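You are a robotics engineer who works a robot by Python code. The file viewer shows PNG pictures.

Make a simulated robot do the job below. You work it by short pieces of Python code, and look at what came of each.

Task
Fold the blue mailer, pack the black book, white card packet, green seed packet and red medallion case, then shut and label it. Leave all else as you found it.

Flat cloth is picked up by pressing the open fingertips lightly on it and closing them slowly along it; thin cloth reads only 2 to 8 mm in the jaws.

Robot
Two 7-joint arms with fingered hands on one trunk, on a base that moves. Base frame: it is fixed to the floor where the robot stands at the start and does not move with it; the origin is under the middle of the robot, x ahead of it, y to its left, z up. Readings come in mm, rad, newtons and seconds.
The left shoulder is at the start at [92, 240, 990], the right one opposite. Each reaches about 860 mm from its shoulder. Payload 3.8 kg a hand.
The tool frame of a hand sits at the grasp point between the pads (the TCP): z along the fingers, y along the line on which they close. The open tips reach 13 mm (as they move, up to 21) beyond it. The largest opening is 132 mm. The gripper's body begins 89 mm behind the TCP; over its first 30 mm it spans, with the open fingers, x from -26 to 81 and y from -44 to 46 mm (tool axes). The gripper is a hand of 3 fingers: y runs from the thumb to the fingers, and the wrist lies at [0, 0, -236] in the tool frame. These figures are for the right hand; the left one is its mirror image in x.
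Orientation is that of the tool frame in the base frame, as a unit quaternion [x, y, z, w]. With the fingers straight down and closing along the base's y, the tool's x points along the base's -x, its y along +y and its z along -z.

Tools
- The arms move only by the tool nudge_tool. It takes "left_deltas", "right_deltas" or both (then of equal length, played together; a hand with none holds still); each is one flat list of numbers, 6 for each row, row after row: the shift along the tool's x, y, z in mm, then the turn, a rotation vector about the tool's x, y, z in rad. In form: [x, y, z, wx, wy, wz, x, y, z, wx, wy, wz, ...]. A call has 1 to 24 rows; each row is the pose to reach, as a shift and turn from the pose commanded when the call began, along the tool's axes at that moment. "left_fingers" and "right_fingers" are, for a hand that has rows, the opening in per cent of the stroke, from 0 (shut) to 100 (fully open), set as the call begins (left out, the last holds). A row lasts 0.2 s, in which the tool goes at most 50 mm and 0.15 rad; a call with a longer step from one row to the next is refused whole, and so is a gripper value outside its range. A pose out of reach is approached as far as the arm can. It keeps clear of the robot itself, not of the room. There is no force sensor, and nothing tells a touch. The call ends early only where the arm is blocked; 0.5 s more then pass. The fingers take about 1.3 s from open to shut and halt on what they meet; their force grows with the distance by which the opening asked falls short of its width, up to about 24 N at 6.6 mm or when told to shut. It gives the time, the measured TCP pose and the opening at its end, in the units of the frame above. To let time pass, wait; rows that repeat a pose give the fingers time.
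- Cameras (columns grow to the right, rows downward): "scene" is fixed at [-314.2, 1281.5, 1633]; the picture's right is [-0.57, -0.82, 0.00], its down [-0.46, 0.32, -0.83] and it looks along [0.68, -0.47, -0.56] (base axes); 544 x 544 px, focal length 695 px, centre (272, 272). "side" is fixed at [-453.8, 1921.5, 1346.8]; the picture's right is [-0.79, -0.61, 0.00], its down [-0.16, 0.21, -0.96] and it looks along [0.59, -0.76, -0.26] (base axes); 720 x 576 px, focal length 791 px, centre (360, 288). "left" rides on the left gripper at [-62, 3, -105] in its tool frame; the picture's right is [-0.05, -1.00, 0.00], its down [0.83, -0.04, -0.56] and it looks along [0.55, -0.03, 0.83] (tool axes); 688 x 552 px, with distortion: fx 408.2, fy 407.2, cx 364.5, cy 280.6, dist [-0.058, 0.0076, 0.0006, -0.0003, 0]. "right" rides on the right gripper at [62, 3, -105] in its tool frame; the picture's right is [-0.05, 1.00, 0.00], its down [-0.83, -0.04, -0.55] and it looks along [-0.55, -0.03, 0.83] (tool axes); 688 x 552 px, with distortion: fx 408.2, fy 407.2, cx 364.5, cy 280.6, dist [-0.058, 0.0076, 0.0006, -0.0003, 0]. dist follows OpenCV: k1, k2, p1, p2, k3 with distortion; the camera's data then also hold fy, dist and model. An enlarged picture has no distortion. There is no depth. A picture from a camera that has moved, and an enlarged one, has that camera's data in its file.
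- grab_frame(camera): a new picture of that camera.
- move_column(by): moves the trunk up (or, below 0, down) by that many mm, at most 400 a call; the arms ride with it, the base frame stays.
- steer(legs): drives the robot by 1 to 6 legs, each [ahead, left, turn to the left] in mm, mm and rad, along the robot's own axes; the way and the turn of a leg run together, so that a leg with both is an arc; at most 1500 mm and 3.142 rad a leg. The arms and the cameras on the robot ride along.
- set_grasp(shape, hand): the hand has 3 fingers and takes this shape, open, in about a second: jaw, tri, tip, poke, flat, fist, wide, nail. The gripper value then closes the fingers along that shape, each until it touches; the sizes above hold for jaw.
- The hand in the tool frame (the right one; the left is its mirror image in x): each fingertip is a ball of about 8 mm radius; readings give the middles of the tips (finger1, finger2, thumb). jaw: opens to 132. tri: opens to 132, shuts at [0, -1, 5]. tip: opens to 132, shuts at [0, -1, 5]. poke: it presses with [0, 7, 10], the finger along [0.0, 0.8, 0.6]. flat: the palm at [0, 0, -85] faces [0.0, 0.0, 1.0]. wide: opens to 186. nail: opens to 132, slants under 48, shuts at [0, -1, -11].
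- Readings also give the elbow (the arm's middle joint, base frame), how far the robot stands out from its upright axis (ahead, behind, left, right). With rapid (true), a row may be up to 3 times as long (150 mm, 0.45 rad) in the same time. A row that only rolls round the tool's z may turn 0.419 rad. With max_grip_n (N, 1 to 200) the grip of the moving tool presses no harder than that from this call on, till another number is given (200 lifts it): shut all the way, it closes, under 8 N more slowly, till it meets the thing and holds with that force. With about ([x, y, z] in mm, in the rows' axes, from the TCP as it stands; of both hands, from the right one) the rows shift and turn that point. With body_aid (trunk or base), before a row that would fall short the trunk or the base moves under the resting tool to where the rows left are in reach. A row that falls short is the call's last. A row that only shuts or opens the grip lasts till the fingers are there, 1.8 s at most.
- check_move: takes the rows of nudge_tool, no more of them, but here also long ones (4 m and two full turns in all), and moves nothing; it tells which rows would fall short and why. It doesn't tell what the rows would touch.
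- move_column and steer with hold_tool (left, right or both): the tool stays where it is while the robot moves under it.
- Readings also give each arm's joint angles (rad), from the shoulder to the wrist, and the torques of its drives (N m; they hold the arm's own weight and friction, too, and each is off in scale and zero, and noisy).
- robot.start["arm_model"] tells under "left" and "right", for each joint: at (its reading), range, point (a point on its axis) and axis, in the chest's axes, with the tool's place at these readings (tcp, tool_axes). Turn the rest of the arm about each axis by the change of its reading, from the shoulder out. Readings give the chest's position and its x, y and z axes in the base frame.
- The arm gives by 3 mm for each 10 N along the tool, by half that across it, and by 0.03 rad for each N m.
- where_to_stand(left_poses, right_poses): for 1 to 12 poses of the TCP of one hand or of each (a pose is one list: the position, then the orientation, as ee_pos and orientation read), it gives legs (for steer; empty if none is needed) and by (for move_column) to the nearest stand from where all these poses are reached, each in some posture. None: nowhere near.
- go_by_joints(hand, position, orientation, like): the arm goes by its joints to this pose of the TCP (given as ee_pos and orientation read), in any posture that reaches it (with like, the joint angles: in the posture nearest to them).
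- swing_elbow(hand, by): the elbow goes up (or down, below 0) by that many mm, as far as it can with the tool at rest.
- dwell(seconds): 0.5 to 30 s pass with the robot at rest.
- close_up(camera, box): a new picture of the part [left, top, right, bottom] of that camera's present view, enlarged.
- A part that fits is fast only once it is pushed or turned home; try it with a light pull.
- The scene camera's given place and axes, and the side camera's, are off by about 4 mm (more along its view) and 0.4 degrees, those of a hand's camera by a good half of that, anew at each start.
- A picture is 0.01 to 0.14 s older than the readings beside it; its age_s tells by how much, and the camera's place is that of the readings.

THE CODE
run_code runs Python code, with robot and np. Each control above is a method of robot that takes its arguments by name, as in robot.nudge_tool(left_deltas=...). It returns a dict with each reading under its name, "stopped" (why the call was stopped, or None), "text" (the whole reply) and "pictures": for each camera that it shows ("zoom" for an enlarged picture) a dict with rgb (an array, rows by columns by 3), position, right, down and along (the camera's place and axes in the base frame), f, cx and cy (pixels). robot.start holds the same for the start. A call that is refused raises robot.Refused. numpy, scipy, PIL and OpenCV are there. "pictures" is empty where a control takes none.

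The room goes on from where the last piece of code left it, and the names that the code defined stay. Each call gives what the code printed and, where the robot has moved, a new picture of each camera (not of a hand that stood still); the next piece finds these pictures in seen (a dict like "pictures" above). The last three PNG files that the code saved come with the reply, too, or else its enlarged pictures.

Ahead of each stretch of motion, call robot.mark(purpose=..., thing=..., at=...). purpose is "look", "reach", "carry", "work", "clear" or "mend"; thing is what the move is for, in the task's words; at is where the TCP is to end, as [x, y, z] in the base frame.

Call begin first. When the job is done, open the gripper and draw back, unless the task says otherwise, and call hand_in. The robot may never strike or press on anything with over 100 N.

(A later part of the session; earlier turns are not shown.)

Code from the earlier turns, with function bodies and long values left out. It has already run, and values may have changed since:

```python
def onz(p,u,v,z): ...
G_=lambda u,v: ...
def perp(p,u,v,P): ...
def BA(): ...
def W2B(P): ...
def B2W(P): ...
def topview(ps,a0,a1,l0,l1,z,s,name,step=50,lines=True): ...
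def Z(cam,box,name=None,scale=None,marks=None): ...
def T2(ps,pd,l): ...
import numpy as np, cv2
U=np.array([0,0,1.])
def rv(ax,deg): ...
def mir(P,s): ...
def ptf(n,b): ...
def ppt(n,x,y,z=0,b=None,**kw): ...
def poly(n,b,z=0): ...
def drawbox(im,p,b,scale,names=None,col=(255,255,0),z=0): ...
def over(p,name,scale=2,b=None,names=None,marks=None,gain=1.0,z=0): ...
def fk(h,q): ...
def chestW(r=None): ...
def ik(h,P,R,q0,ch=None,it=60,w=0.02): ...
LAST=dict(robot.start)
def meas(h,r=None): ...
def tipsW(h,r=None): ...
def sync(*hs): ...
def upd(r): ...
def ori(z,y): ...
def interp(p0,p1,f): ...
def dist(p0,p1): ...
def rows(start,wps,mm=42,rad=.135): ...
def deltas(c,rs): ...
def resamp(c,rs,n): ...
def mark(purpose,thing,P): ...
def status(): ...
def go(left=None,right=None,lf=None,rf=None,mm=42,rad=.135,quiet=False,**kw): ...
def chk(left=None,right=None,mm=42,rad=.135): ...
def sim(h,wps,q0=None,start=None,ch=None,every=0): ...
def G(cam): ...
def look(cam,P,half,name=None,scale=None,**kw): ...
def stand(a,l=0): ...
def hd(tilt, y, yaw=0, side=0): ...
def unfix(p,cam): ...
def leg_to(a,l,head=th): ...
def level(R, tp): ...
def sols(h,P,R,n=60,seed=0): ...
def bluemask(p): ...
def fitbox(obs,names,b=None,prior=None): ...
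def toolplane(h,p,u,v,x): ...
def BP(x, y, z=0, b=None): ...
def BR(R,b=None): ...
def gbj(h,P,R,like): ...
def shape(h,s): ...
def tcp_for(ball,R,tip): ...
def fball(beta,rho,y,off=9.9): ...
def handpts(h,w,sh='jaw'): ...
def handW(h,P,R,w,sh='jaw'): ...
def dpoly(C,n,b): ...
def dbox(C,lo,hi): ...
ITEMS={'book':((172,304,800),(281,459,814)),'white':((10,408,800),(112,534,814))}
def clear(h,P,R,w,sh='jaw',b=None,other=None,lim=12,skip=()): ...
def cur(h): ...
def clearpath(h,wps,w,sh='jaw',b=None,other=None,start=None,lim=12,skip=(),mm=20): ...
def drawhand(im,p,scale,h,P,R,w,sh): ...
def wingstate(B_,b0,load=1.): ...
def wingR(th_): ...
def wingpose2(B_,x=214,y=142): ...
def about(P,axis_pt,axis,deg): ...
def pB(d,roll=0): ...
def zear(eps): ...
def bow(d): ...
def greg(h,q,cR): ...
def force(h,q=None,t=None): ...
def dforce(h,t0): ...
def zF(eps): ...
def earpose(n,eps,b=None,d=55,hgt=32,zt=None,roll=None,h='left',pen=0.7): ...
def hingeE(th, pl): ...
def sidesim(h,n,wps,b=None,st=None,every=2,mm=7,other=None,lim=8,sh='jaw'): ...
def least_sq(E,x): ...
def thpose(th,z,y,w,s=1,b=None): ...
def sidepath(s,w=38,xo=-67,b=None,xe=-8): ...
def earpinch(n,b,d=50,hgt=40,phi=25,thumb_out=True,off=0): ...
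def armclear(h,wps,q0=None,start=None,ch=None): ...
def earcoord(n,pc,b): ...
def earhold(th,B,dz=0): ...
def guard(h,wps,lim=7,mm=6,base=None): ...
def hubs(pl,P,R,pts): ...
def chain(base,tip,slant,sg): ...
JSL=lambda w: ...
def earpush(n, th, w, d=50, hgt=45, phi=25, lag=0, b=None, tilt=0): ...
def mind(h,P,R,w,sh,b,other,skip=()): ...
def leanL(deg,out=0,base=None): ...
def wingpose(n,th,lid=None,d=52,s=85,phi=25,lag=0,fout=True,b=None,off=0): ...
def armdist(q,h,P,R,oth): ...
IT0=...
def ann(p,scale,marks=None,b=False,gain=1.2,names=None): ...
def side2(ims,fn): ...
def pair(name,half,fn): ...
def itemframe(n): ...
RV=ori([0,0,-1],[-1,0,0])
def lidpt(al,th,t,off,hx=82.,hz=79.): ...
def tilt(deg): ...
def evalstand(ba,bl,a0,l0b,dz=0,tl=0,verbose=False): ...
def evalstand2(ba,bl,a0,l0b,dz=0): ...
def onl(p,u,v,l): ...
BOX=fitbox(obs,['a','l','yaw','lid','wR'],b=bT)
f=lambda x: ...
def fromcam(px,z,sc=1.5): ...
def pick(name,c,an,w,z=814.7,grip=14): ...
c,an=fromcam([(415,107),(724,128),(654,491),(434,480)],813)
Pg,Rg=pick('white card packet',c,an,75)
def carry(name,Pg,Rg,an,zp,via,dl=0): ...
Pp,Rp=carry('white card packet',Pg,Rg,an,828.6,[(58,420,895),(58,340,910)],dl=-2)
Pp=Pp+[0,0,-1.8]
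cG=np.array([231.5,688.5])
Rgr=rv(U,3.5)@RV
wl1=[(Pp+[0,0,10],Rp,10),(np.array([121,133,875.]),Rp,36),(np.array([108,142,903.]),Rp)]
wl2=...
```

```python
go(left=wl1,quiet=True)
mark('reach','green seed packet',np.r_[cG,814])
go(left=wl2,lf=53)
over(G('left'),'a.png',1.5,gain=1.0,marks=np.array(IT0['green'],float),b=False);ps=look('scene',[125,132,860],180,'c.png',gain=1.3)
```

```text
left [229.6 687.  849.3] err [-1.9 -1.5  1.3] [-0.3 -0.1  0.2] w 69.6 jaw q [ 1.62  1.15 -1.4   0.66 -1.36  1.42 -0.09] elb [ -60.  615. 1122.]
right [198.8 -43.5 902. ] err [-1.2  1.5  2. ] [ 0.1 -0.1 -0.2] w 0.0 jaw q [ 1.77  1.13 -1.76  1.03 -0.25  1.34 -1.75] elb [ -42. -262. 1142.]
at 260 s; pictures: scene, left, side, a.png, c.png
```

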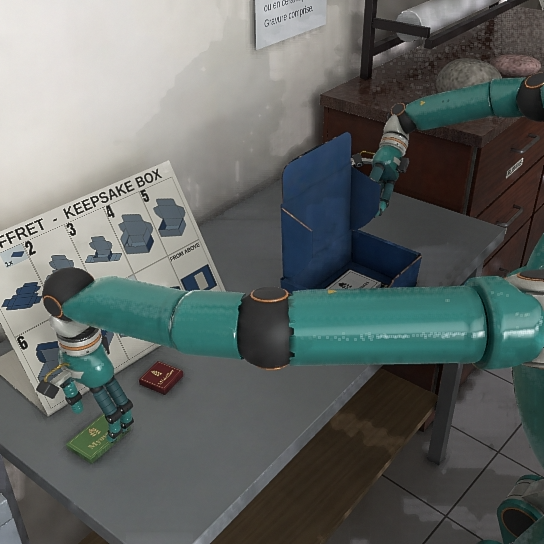

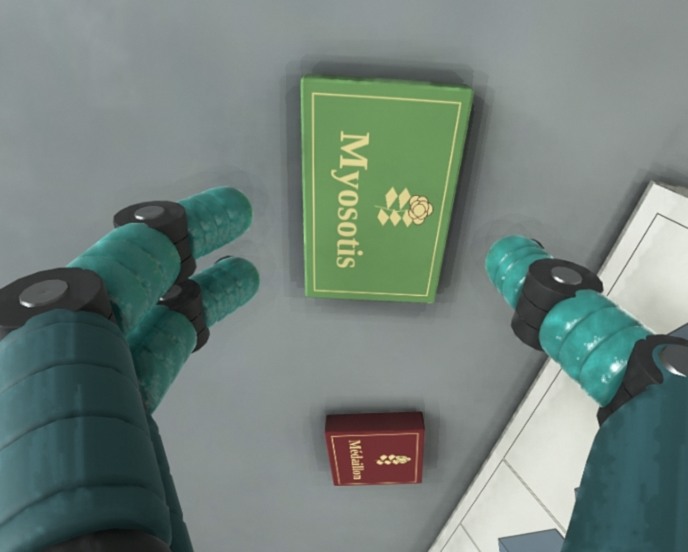

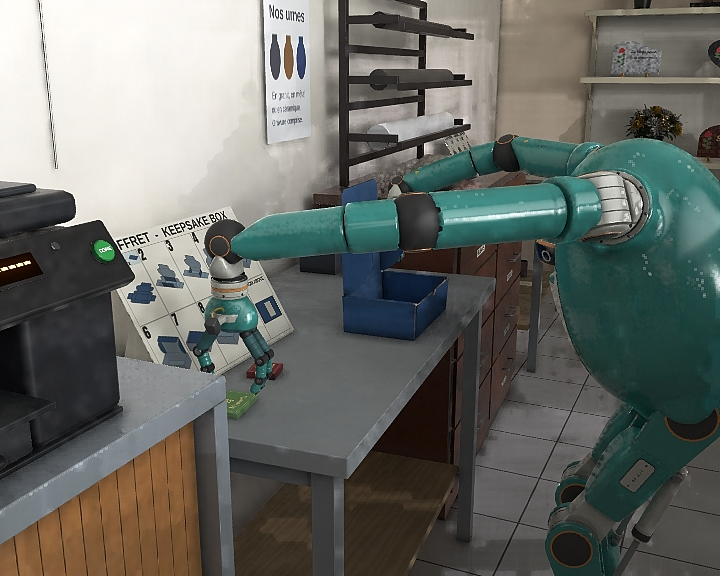

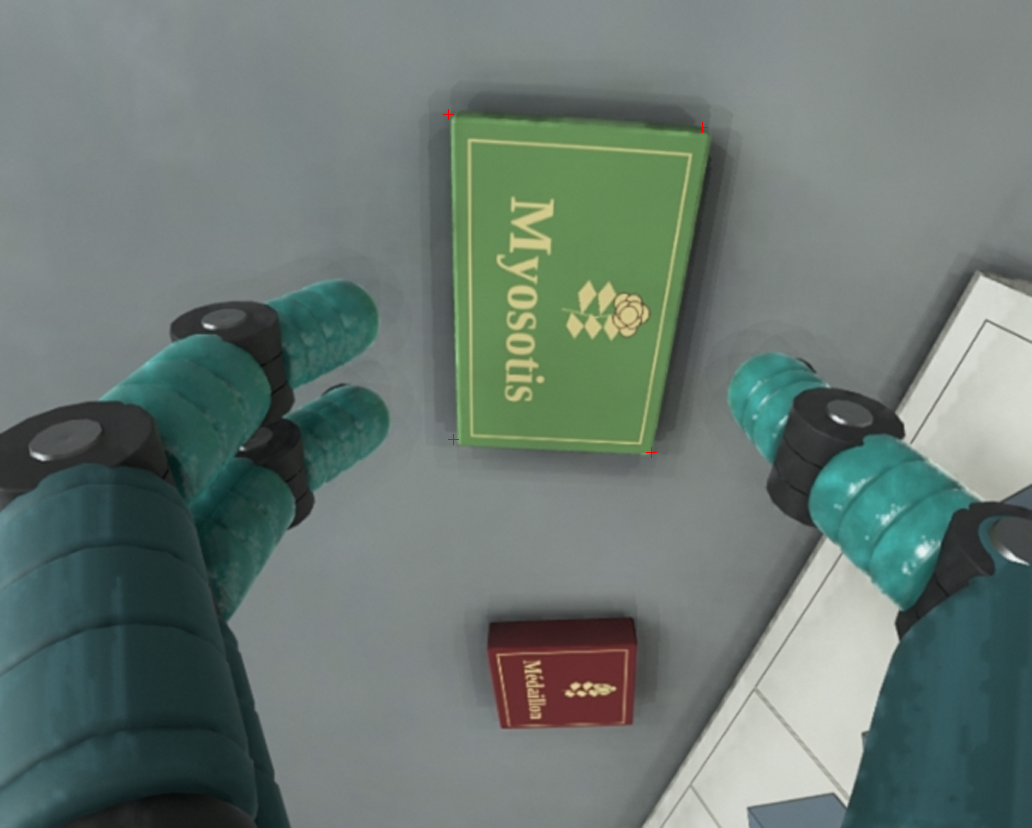

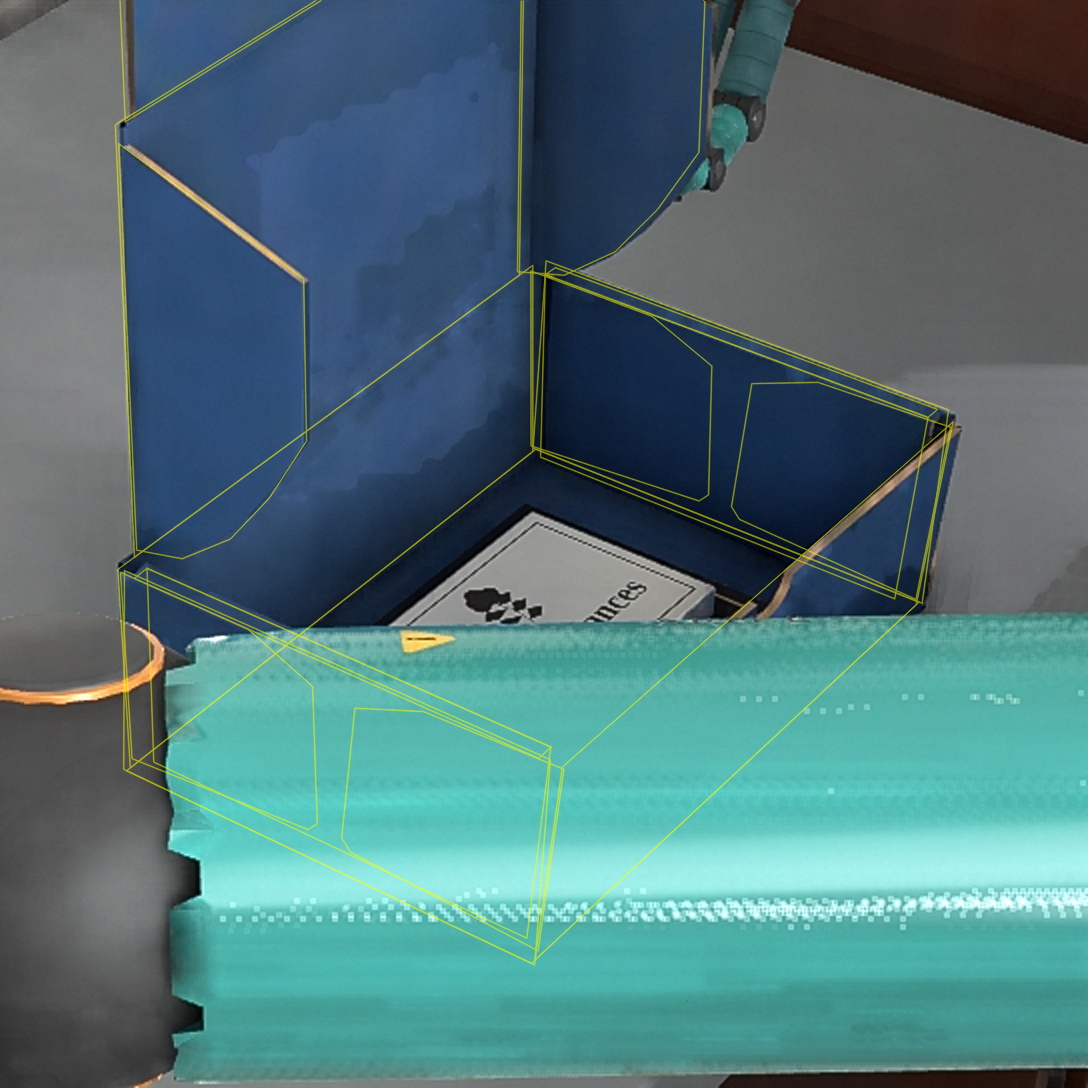

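```python
c,an=fromcam([(469,140),(692,154),(642,443),(472,437)],812)
Pg,Rg=pick('green seed packet',c,an,55,z=813.6,grip=10)
over(G('left'),'a.png',1.5,gain=1.0,b=False);ps=look('scene',c,100,'c.png',gain=1.3,b=False)
```

```text
[232.6 687.6 812. ] 3.6 [np.float64(47.6), np.float64(76.6), np.float64(47.6), np.float64(77.2)]
left [231.9 688.4 814.1] err [0.4 0.8 0.5] [-0.  -0.4  0.1] w 57.5 jaw q [ 1.58  1.07 -1.4   0.53 -1.36  1.39 -0.14] elb [ -47.  597. 1102.]
right [198.7 -43.6 901.5] err [-1.3  1.4  1.5] [ 0.1 -0.1 -0.2] w 0.0 jaw q [ 1.77  1.13 -1.76  1.03 -0.25  1.34 -1.75] elb [ -45. -261. 1146.]
[[193.3 698.1 809.8]
 [198.1 673.9 808.7]
 [270.  690.1 810.5]]
at 262 s; pictures: scene, left, side, a.png, c.png
```

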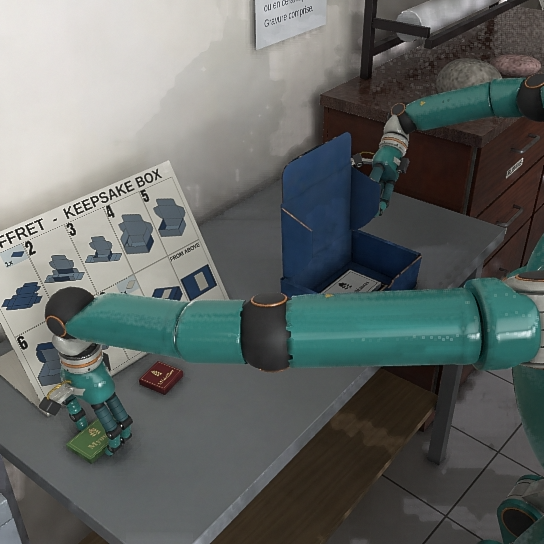

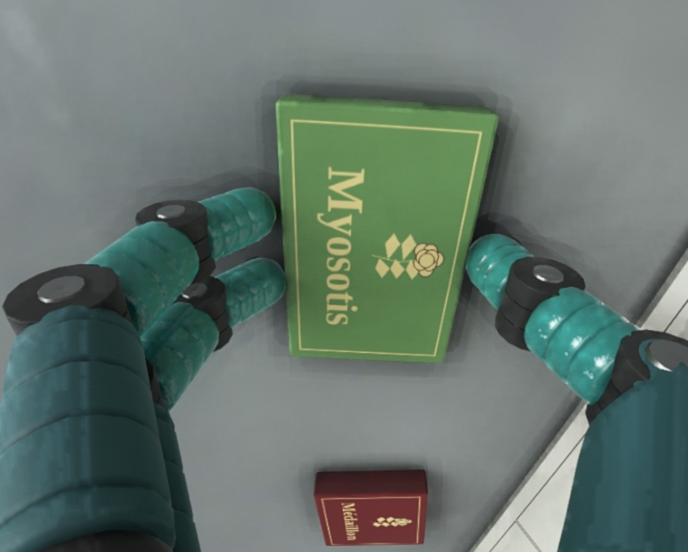

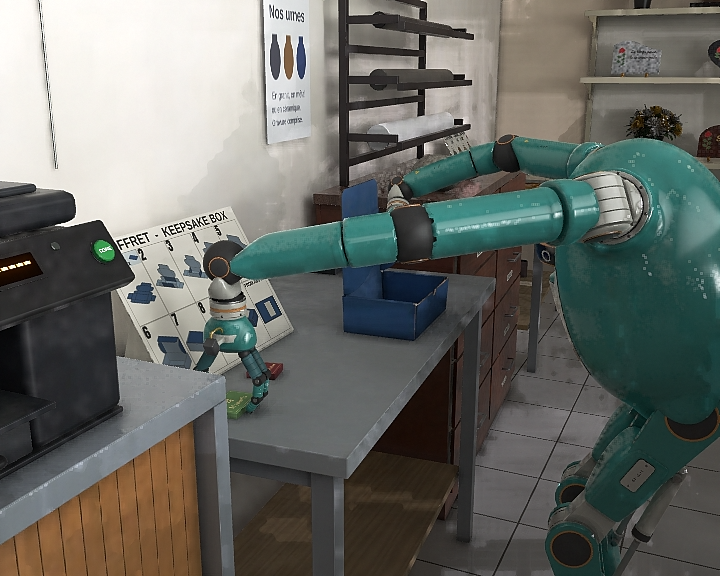

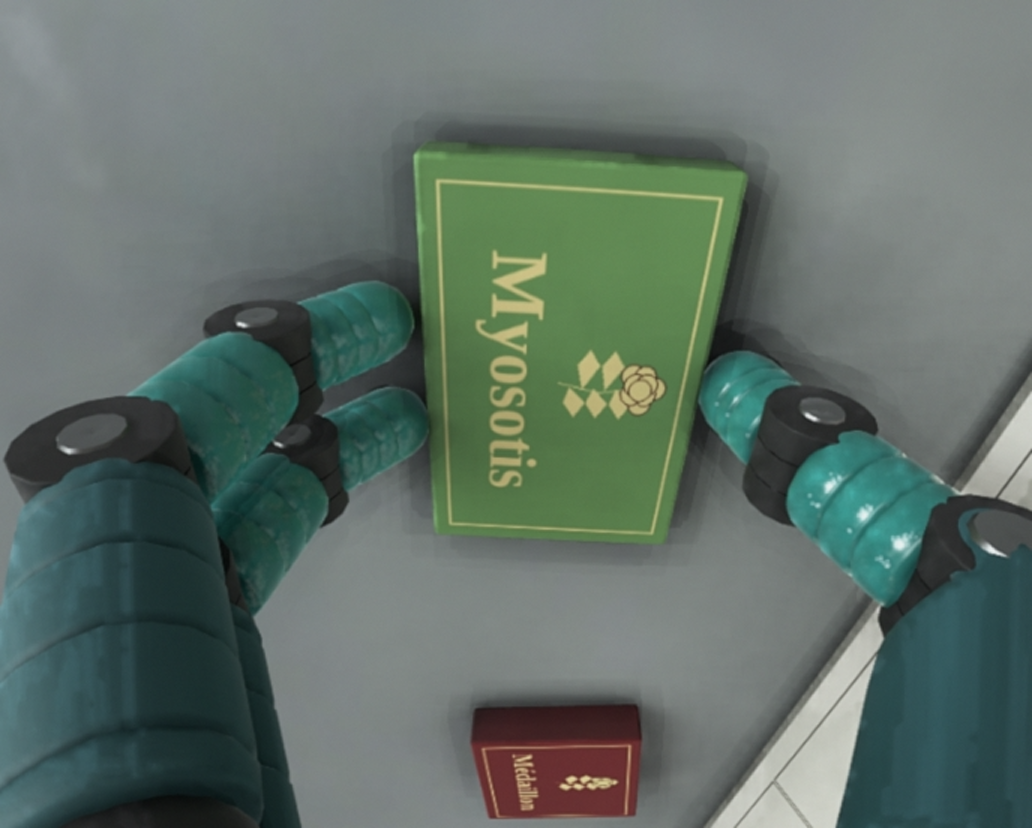

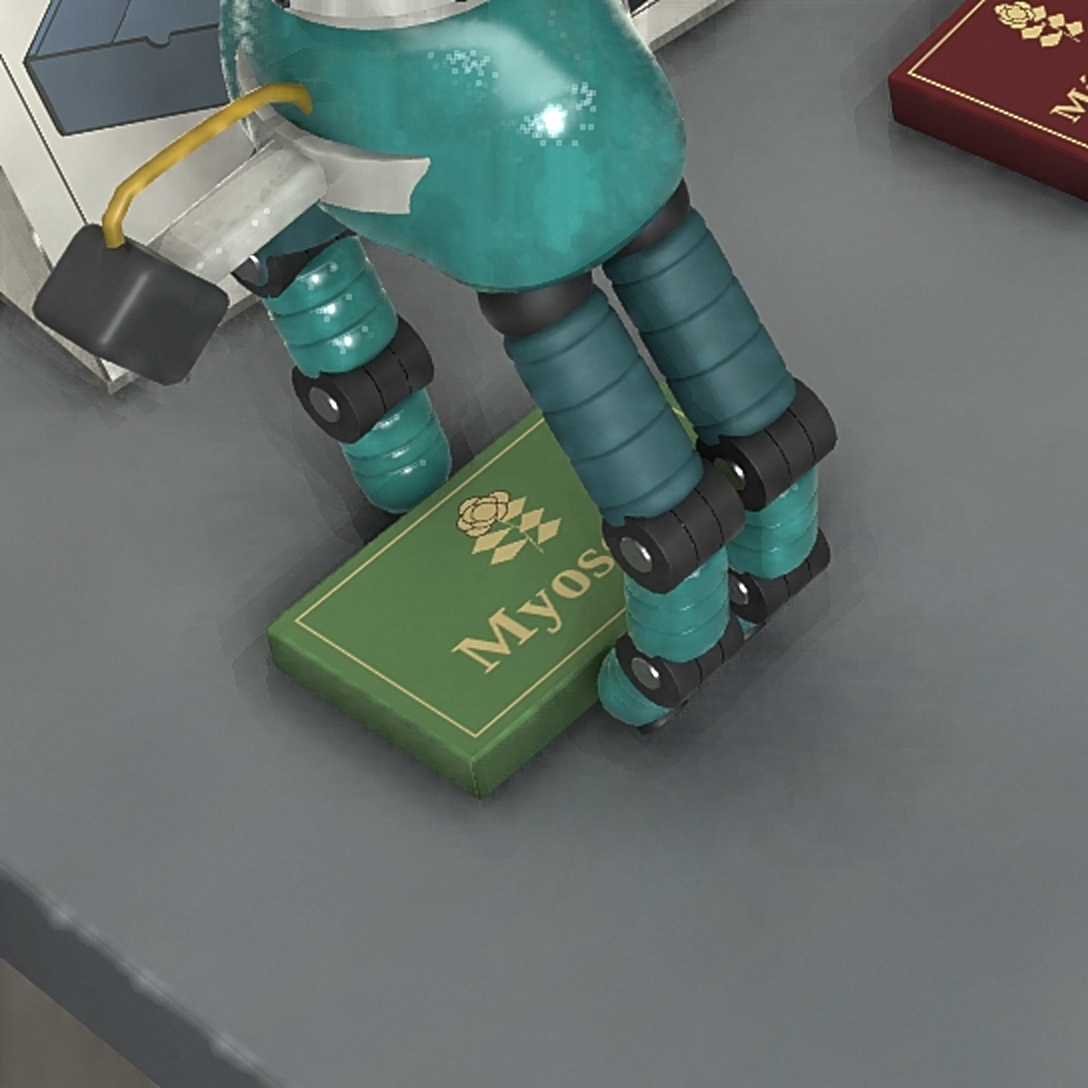

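```python
Pg=Pg+[0,0,0.9]
go(left=[(Pg,Rg),(Pg,Rg)],lf=0,max_grip_n=15);print(tipsW('left').round(1),force('left'))
over(G('left'),'a.png',1.5,gain=1.0,b=False)
```

```text
left [231.1 688.7 814.1] err [-0.3  1.1 -0.4] [-0.  -0.4  0.1] w 49.3 jaw q [ 1.58  1.07 -1.4   0.54 -1.36  1.39 -0.14] elb [ -47.  600. 1103.]
right [198.8 -43.4 901.7] err [-1.2  1.6  1.7] [ 0.1 -0.1 -0.2] w 0.0 jaw q [ 1.77  1.13 -1.76  1.03 -0.25  1.34 -1.75] elb [ -45. -261. 1146.]
[[198.2 698.  808.6]
 [200.7 674.7 809.8]
 [264.7 691.5 810.3]] (array([ 0.6, -2.2, -0.9]), array([ 0.44,  0.13, -0.01]))
at 263 s; pictures: scene, left, side, a.png
```

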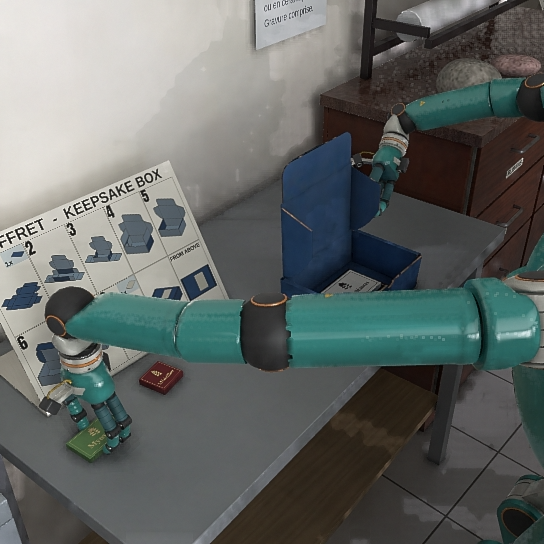

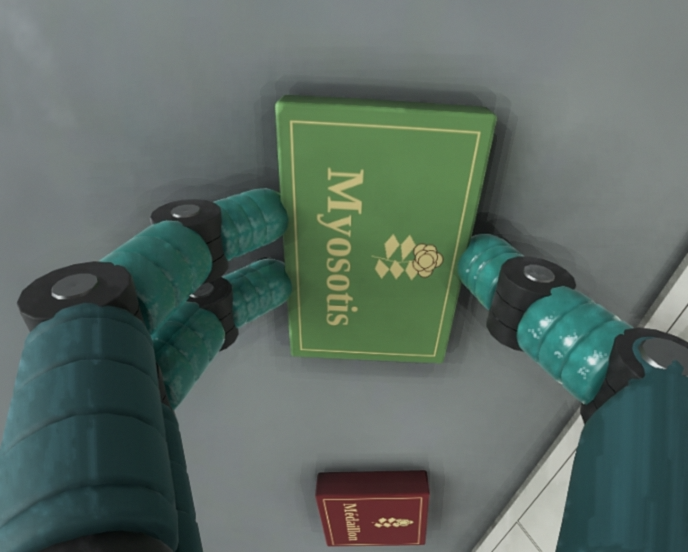

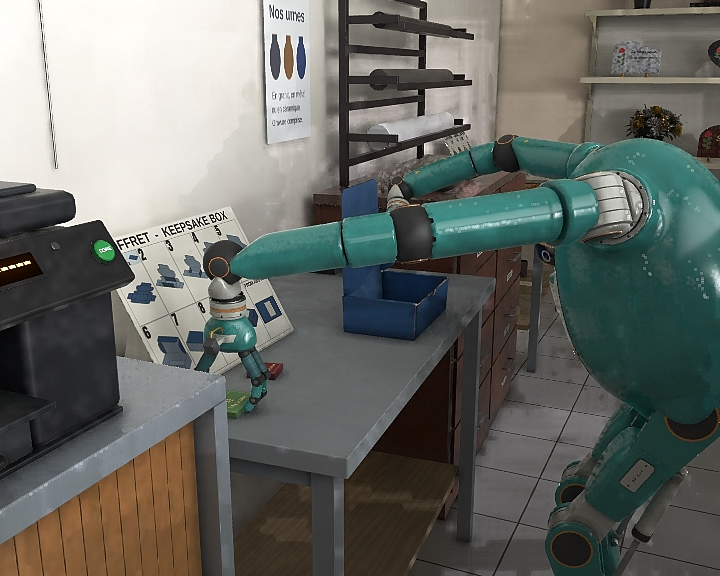

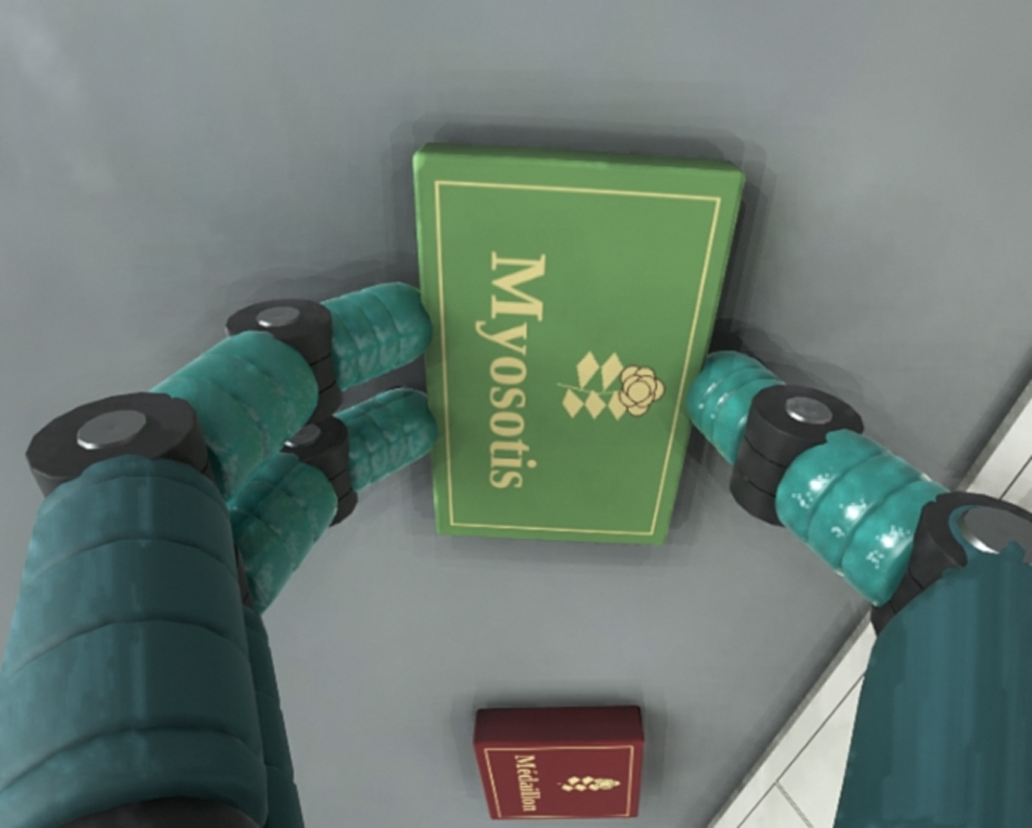

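```python
Pp,Rp=carry('green seed packet',Pg,Rg,an,839.8,[(190,610,890),(95,390,912)],dl=0)
over(G('left'),'a.png',1.5,gain=1.3,b=False)
```

```text
arm-cabinet (np.float64(416.0), array([124., 132., 840.]), array([  19.,  402., 1144.])) worst 0.0 margins [0.95 0.89 1.02 0.49 1.41 0.55 1.58] q [ 1.95  0.49 -1.55  1.39 -1.46  1.33  1.28]
left [125.9 131.7 841.3] err [ 1.4 -0.3  1.5] [-0.1 -0.4  0.2] w 49.2 jaw q [ 1.91  0.5  -1.49  1.4  -1.51  1.38  1.3 ] elb [  20.  404. 1130.]
right [198.5 -43.3 901.8] err [-1.5  1.7  1.8] [ 0.1 -0.1 -0.2] w 0.0 jaw q [ 1.77  1.13 -1.76  1.03 -0.25  1.34 -1.75] elb [ -42. -263. 1143.]
(array([-1.7, -0.2, -4.7]), array([ 0.06, -0.26,  0.02])) [[ 93.7 143.  835.8]
 [ 94.7 119.6 837. ]
 [159.6 132.4 837.5]]
at 269 s; pictures: scene, left, side, a.png
```

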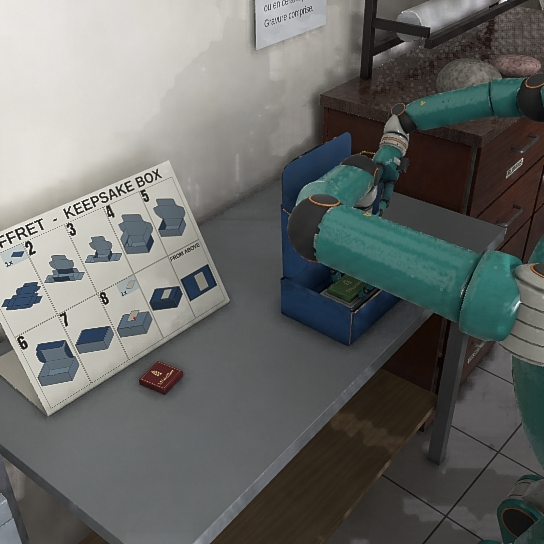

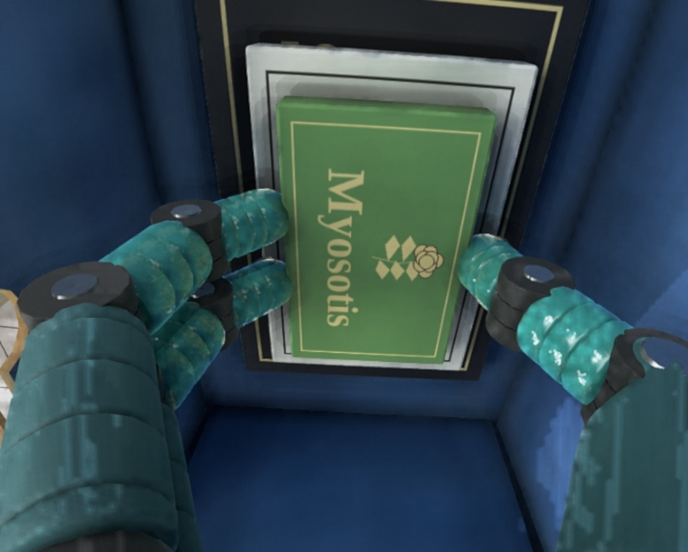

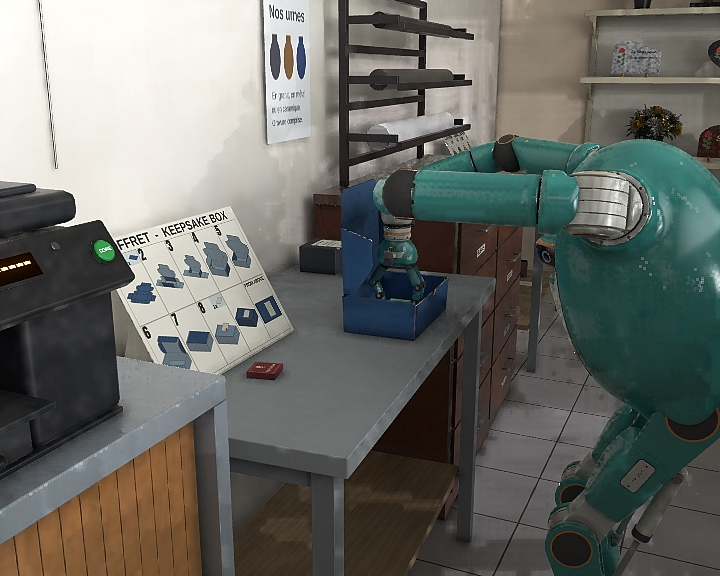

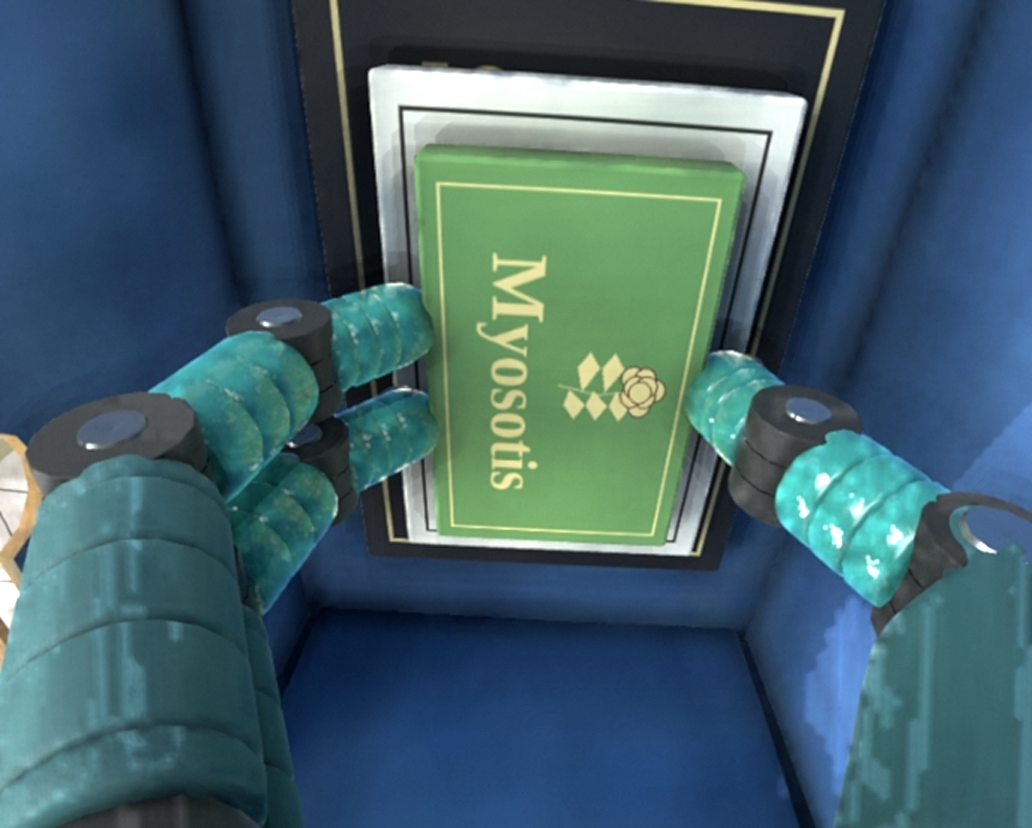

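```python
ITEMS.pop('green',None)
cR=np.array([252.5,533.5]);Rrd=rv(U,9.5)@RV
wl1=[(Pp+[0,0,10],Rp,10),(np.array([120,135,878.]),Rp,36),(np.array([106,146,903.]),Rp)]
wl2=[(np.array([80,185,914.]),Rp),(np.array([68,255,916.]),Rp),(np.array([105,375,912.]),Rp),(np.array([215,505,885.]),Rrd),(np.r_[cR[0]-6,cR[1]-4,864],Rrd,32),(np.r_[cR,848],Rrd,20)]
clearpath('left',wl1+wl2+[(np.r_[cR,814],Rrd)],68,lim=10,skip=('base','table','red'));armclear('left',wl1+wl2)
mark('clear','green seed packet',wl1[-1][0])
go(left=[(Pp+[0,0,.5],Rp)],lf=51,quiet=True);print(LAST['left_grip_width'])
go(left=wl1,quiet=True)
mark('reach','red medallion case',np.r_[cR,814])
go(left=wl2)
over(G('left'),'a.png',1.5,gain=1.0,marks=np.array(IT0['red'],float),b=False)
```

```text
[ 71. 238. 916.] ['wL:thp 7']
   [252. 534. 814.] ['board:thT 4']
arm-cabinet (np.float64(418.0), array([124., 132., 850.]), array([  20.,  406., 1138.])) worst 0.0 margins [0.95 0.9  1.03 0.59 1.37 0.56 1.59] q [ 1.76  1.07 -1.53  1.   -1.36  1.36  0.45]
67.7
left [250.9 534.3 846.2] err [-1.6  0.8 -1.8] [-0.1 -0.1 -0.1] w 69.2 jaw q [ 1.72  1.08 -1.44  1.02 -1.42  1.39  0.46] elb [ -38.  592. 1130.]
right [198.9 -43.3 902. ] err [-1.1  1.7  2. ] [ 0.1 -0.1 -0.2] w 0.0 jaw q [ 1.78  1.14 -1.76  1.04 -0.25  1.33 -1.74] elb [ -45. -263. 1144.]
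at 275 s; pictures: scene, left, side, a.png
```

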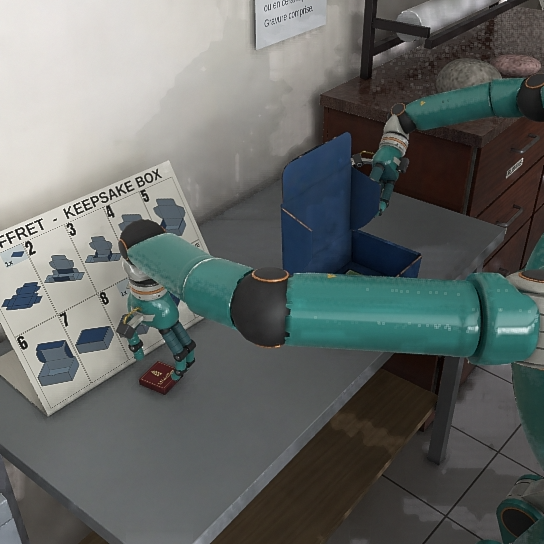

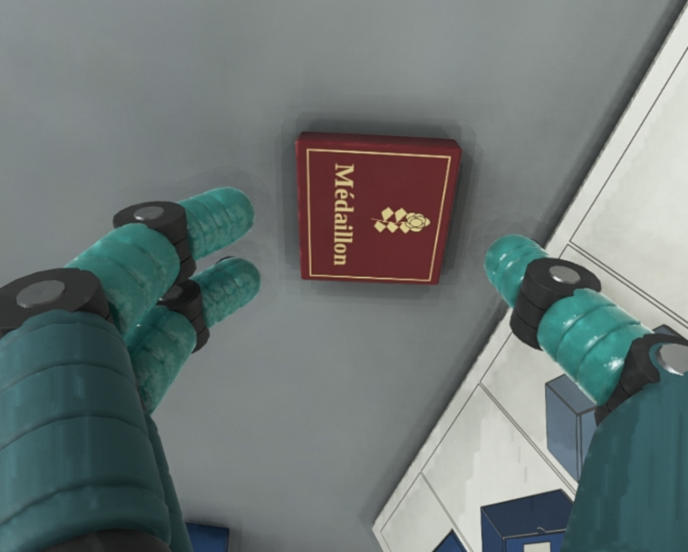

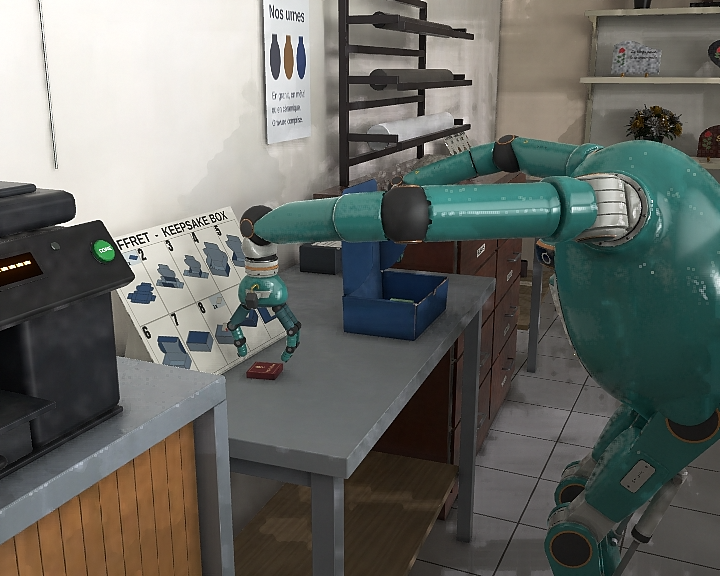

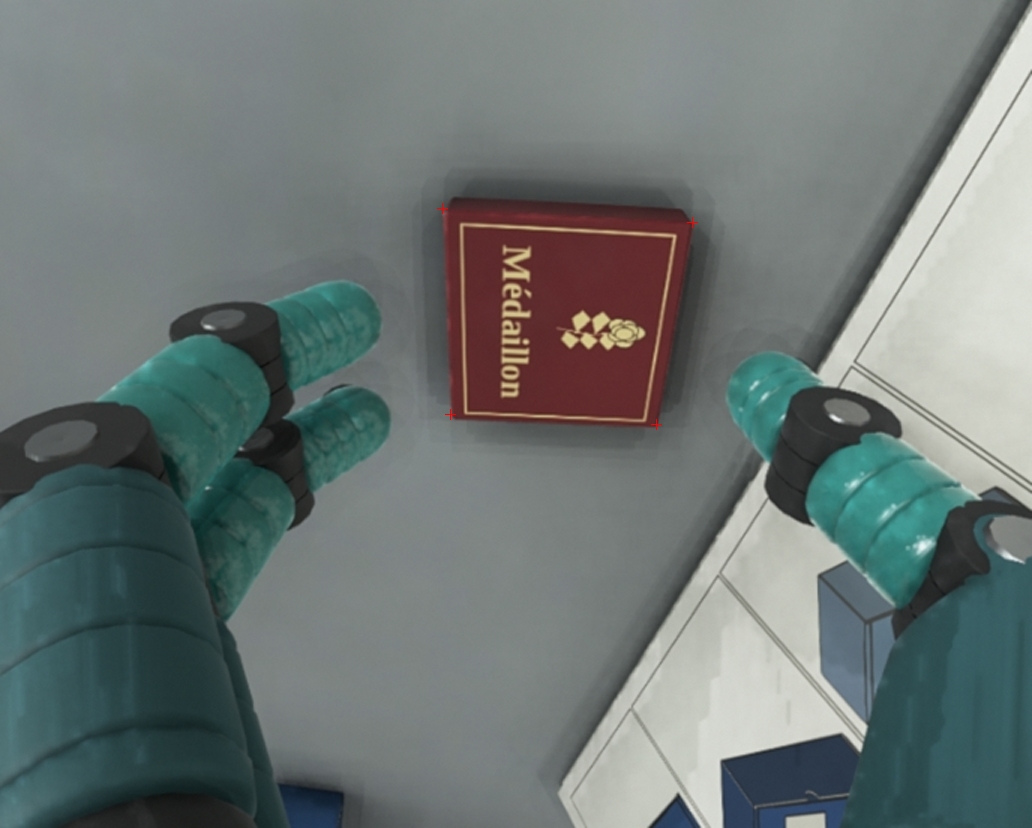

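```python
c,an=fromcam([(461,224),(676,235),(645,420),(465,413)],814)
print(B2W(onz(G('left'),900/1.5,228/1.5,805)))
Pg,Rg=pick('red medallion case',c,an,54,z=815.0,grip=15)
```

```text
[252. 533. 814.] 9.6 [np.float64(47.6), np.float64(49.5), np.float64(47.7), np.float64(49.7)]
[325.79492378 573.36729843 805.        ]
left [250.8 534.5 815.3] err [-0.1  1.7  0.3] [ 0.4 -0.2 -0.2] w 50.5 jaw q [ 1.67  1.02 -1.46  0.94 -1.41  1.35  0.43] elb [ -33.  580. 1117.]
right [198.9 -43.5 901.7] err [-1.1  1.5  1.7] [ 0.1 -0.1 -0.2] w 0.0 jaw q [ 1.76  1.12 -1.76  1.03 -0.25  1.34 -1.76] elb [ -45. -262. 1146.]
[[216.2 540.6 810.4]
 [220.4 516.9 810.4]
 [284.7 539.8 810.6]]
at 278 s; pictures: scene, left, side
```

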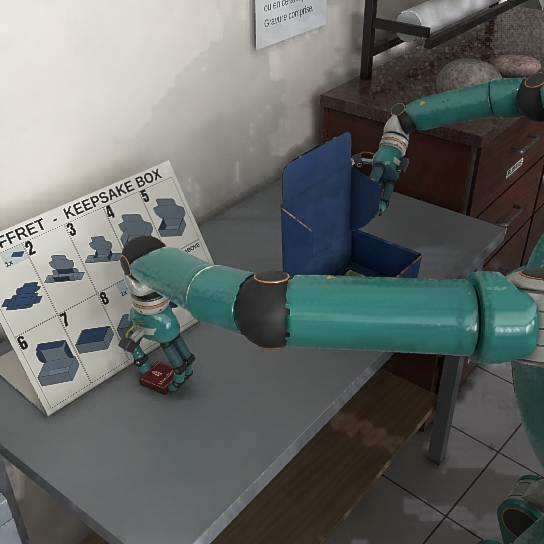

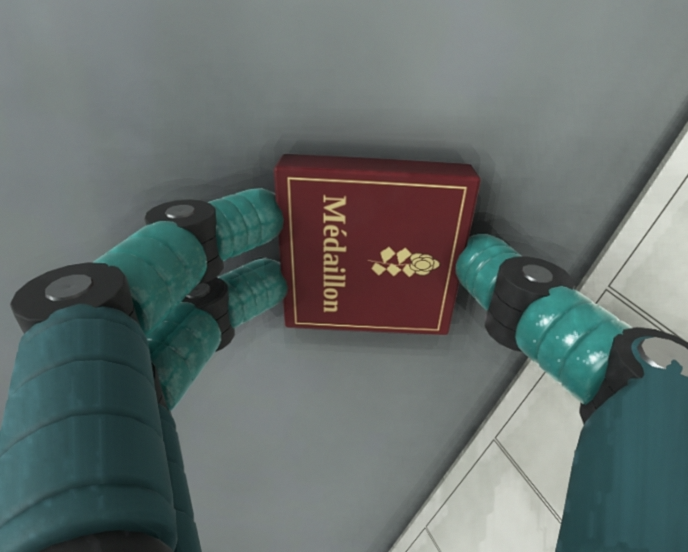

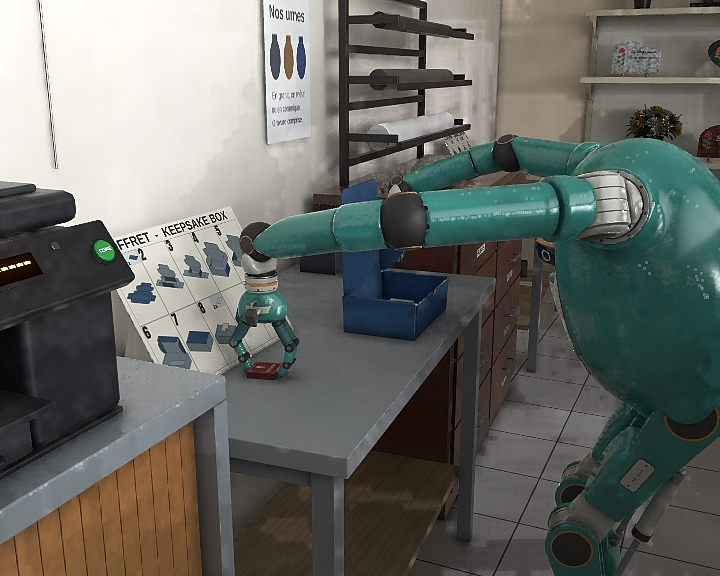

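```python
Pp,Rp=carry('red medallion case',Pg,Rg,an,852.3,[(195,480,890),(100,365,912)],dl=-1)
over(G('left'),'a.png',1.5,gain=1.3,b=False)
```

```text
arm-cabinet (np.float64(417.0), array([124., 131., 852.]), array([  18.,  401., 1153.])) worst 0.0 margins [0.94 0.9  1.01 0.58 1.43 0.58 1.59] q [ 1.97  0.49 -1.55  1.39 -1.43  1.34  1.28]
left [126.4 131.4 853.1] err [1.9 0.4 0.8] [-0.  0.  0.] w 49.8 jaw q [ 1.92  0.49 -1.47  1.38 -1.5   1.41  1.28] elb [  22.  404. 1134.]
right [198.4 -43.4 901.9] err [-1.6  1.6  1.9] [ 0.1 -0.1 -0.2] w 0.0 jaw q [ 1.77  1.13 -1.76  1.03 -0.25  1.34 -1.75] elb [ -46. -258. 1143.]
(array([-0.3, -1.8, -3.1]), array([ 0.25, -0.35, -0.07])) [[ 93.2 143.  848.3]
 [ 93.5 119.  848.5]
 [160.7 131.  848.2]]
at 282 s; pictures: scene, left, side, a.png
```

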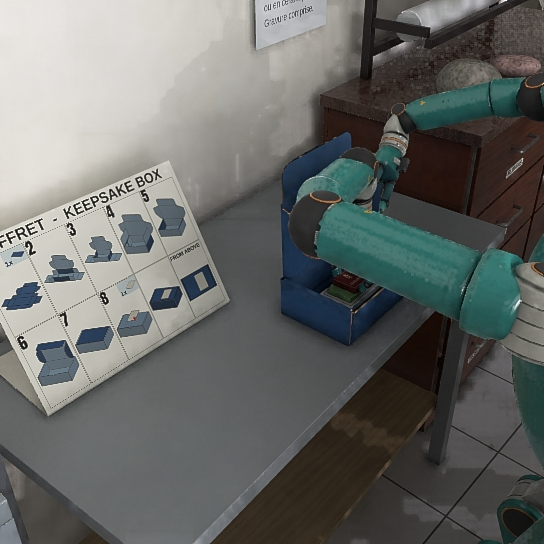

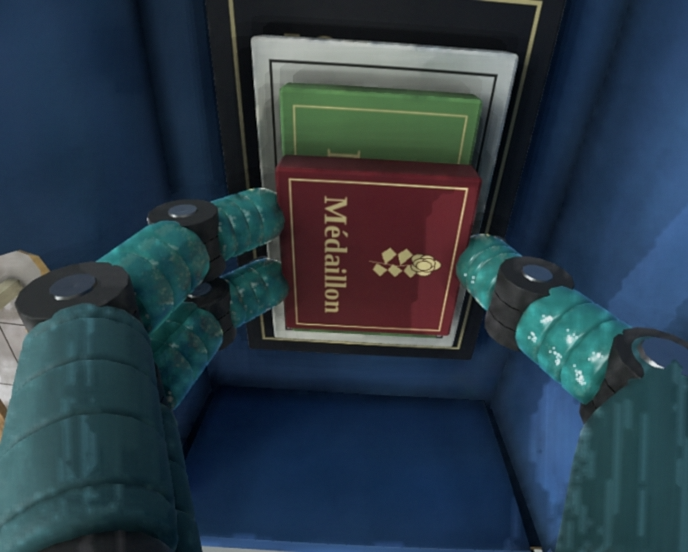

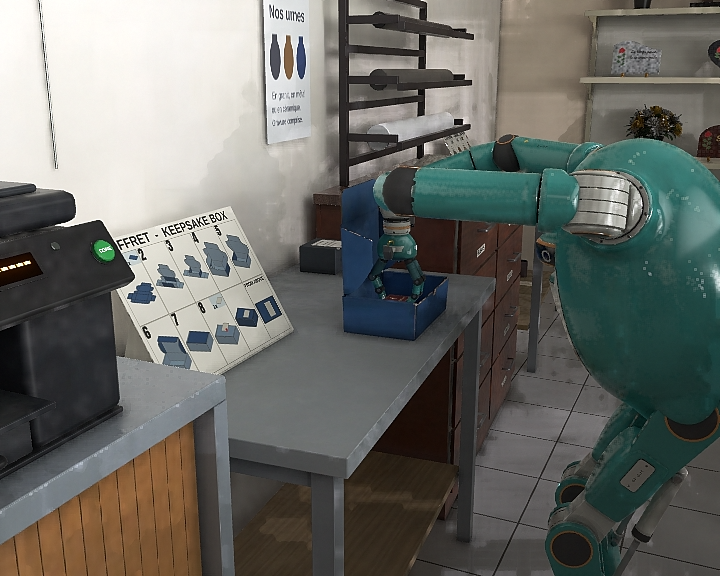

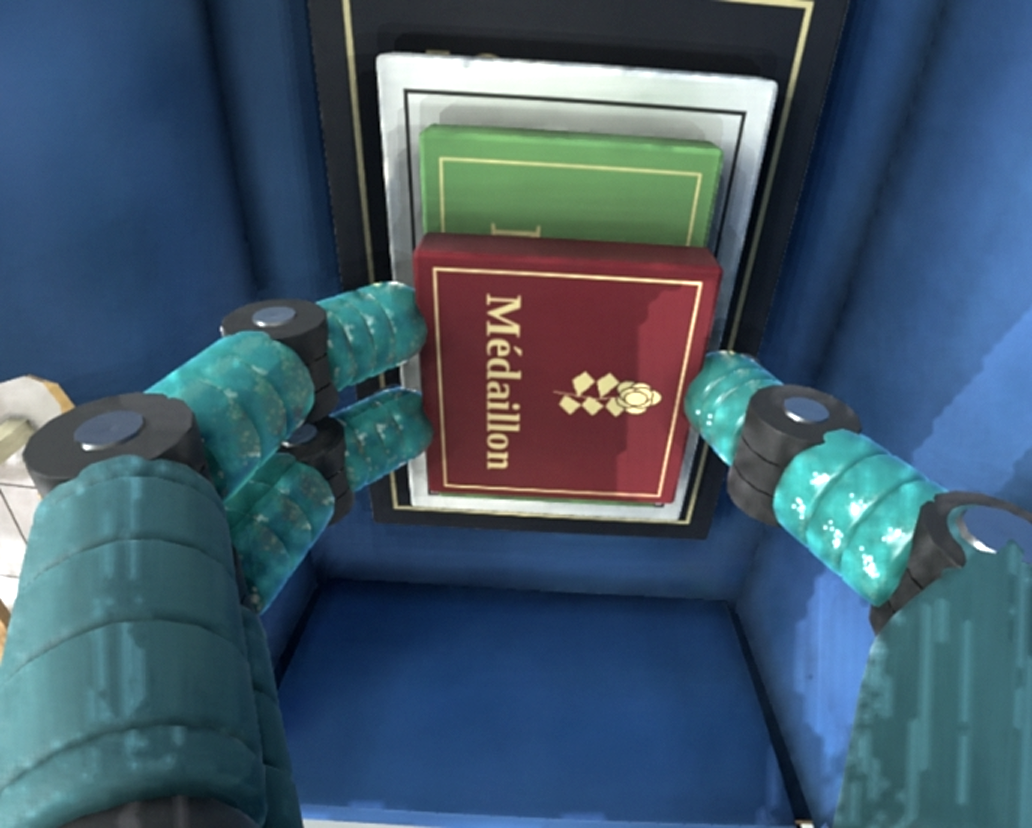

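```python
pr=G('right');over(pr,'a.png',1.5,gain=1.4)
pd=look('side',[150,132,950],210,'c.png',gain=1.3);ps=look('scene',[150,132,950],230,'b.png',gain=1.3);print(BOX)
```

```text
{'a': 124.95217505473325, 'l': 132.0, 'yaw': 0.0346698170783662, 'z': 0, 'pitch': 0, 'roll': 0, 'F': 86.80188957700466, 'B': 86.0, 'lid': 1.0, 'tuck': 0.0, 'eFL': 90, 'eBL': 90, 'SL': 90, 'PL': 87, 'IL': 93, 'wL': 88.0, 'eFR': 90, 'eBR': 90, 'SR': 90, 'PR': 88.5, 'IR': 91.5, 'wR': 87.35385694792441}
at 282 s; pictures: a.png, c.png, b.png
```

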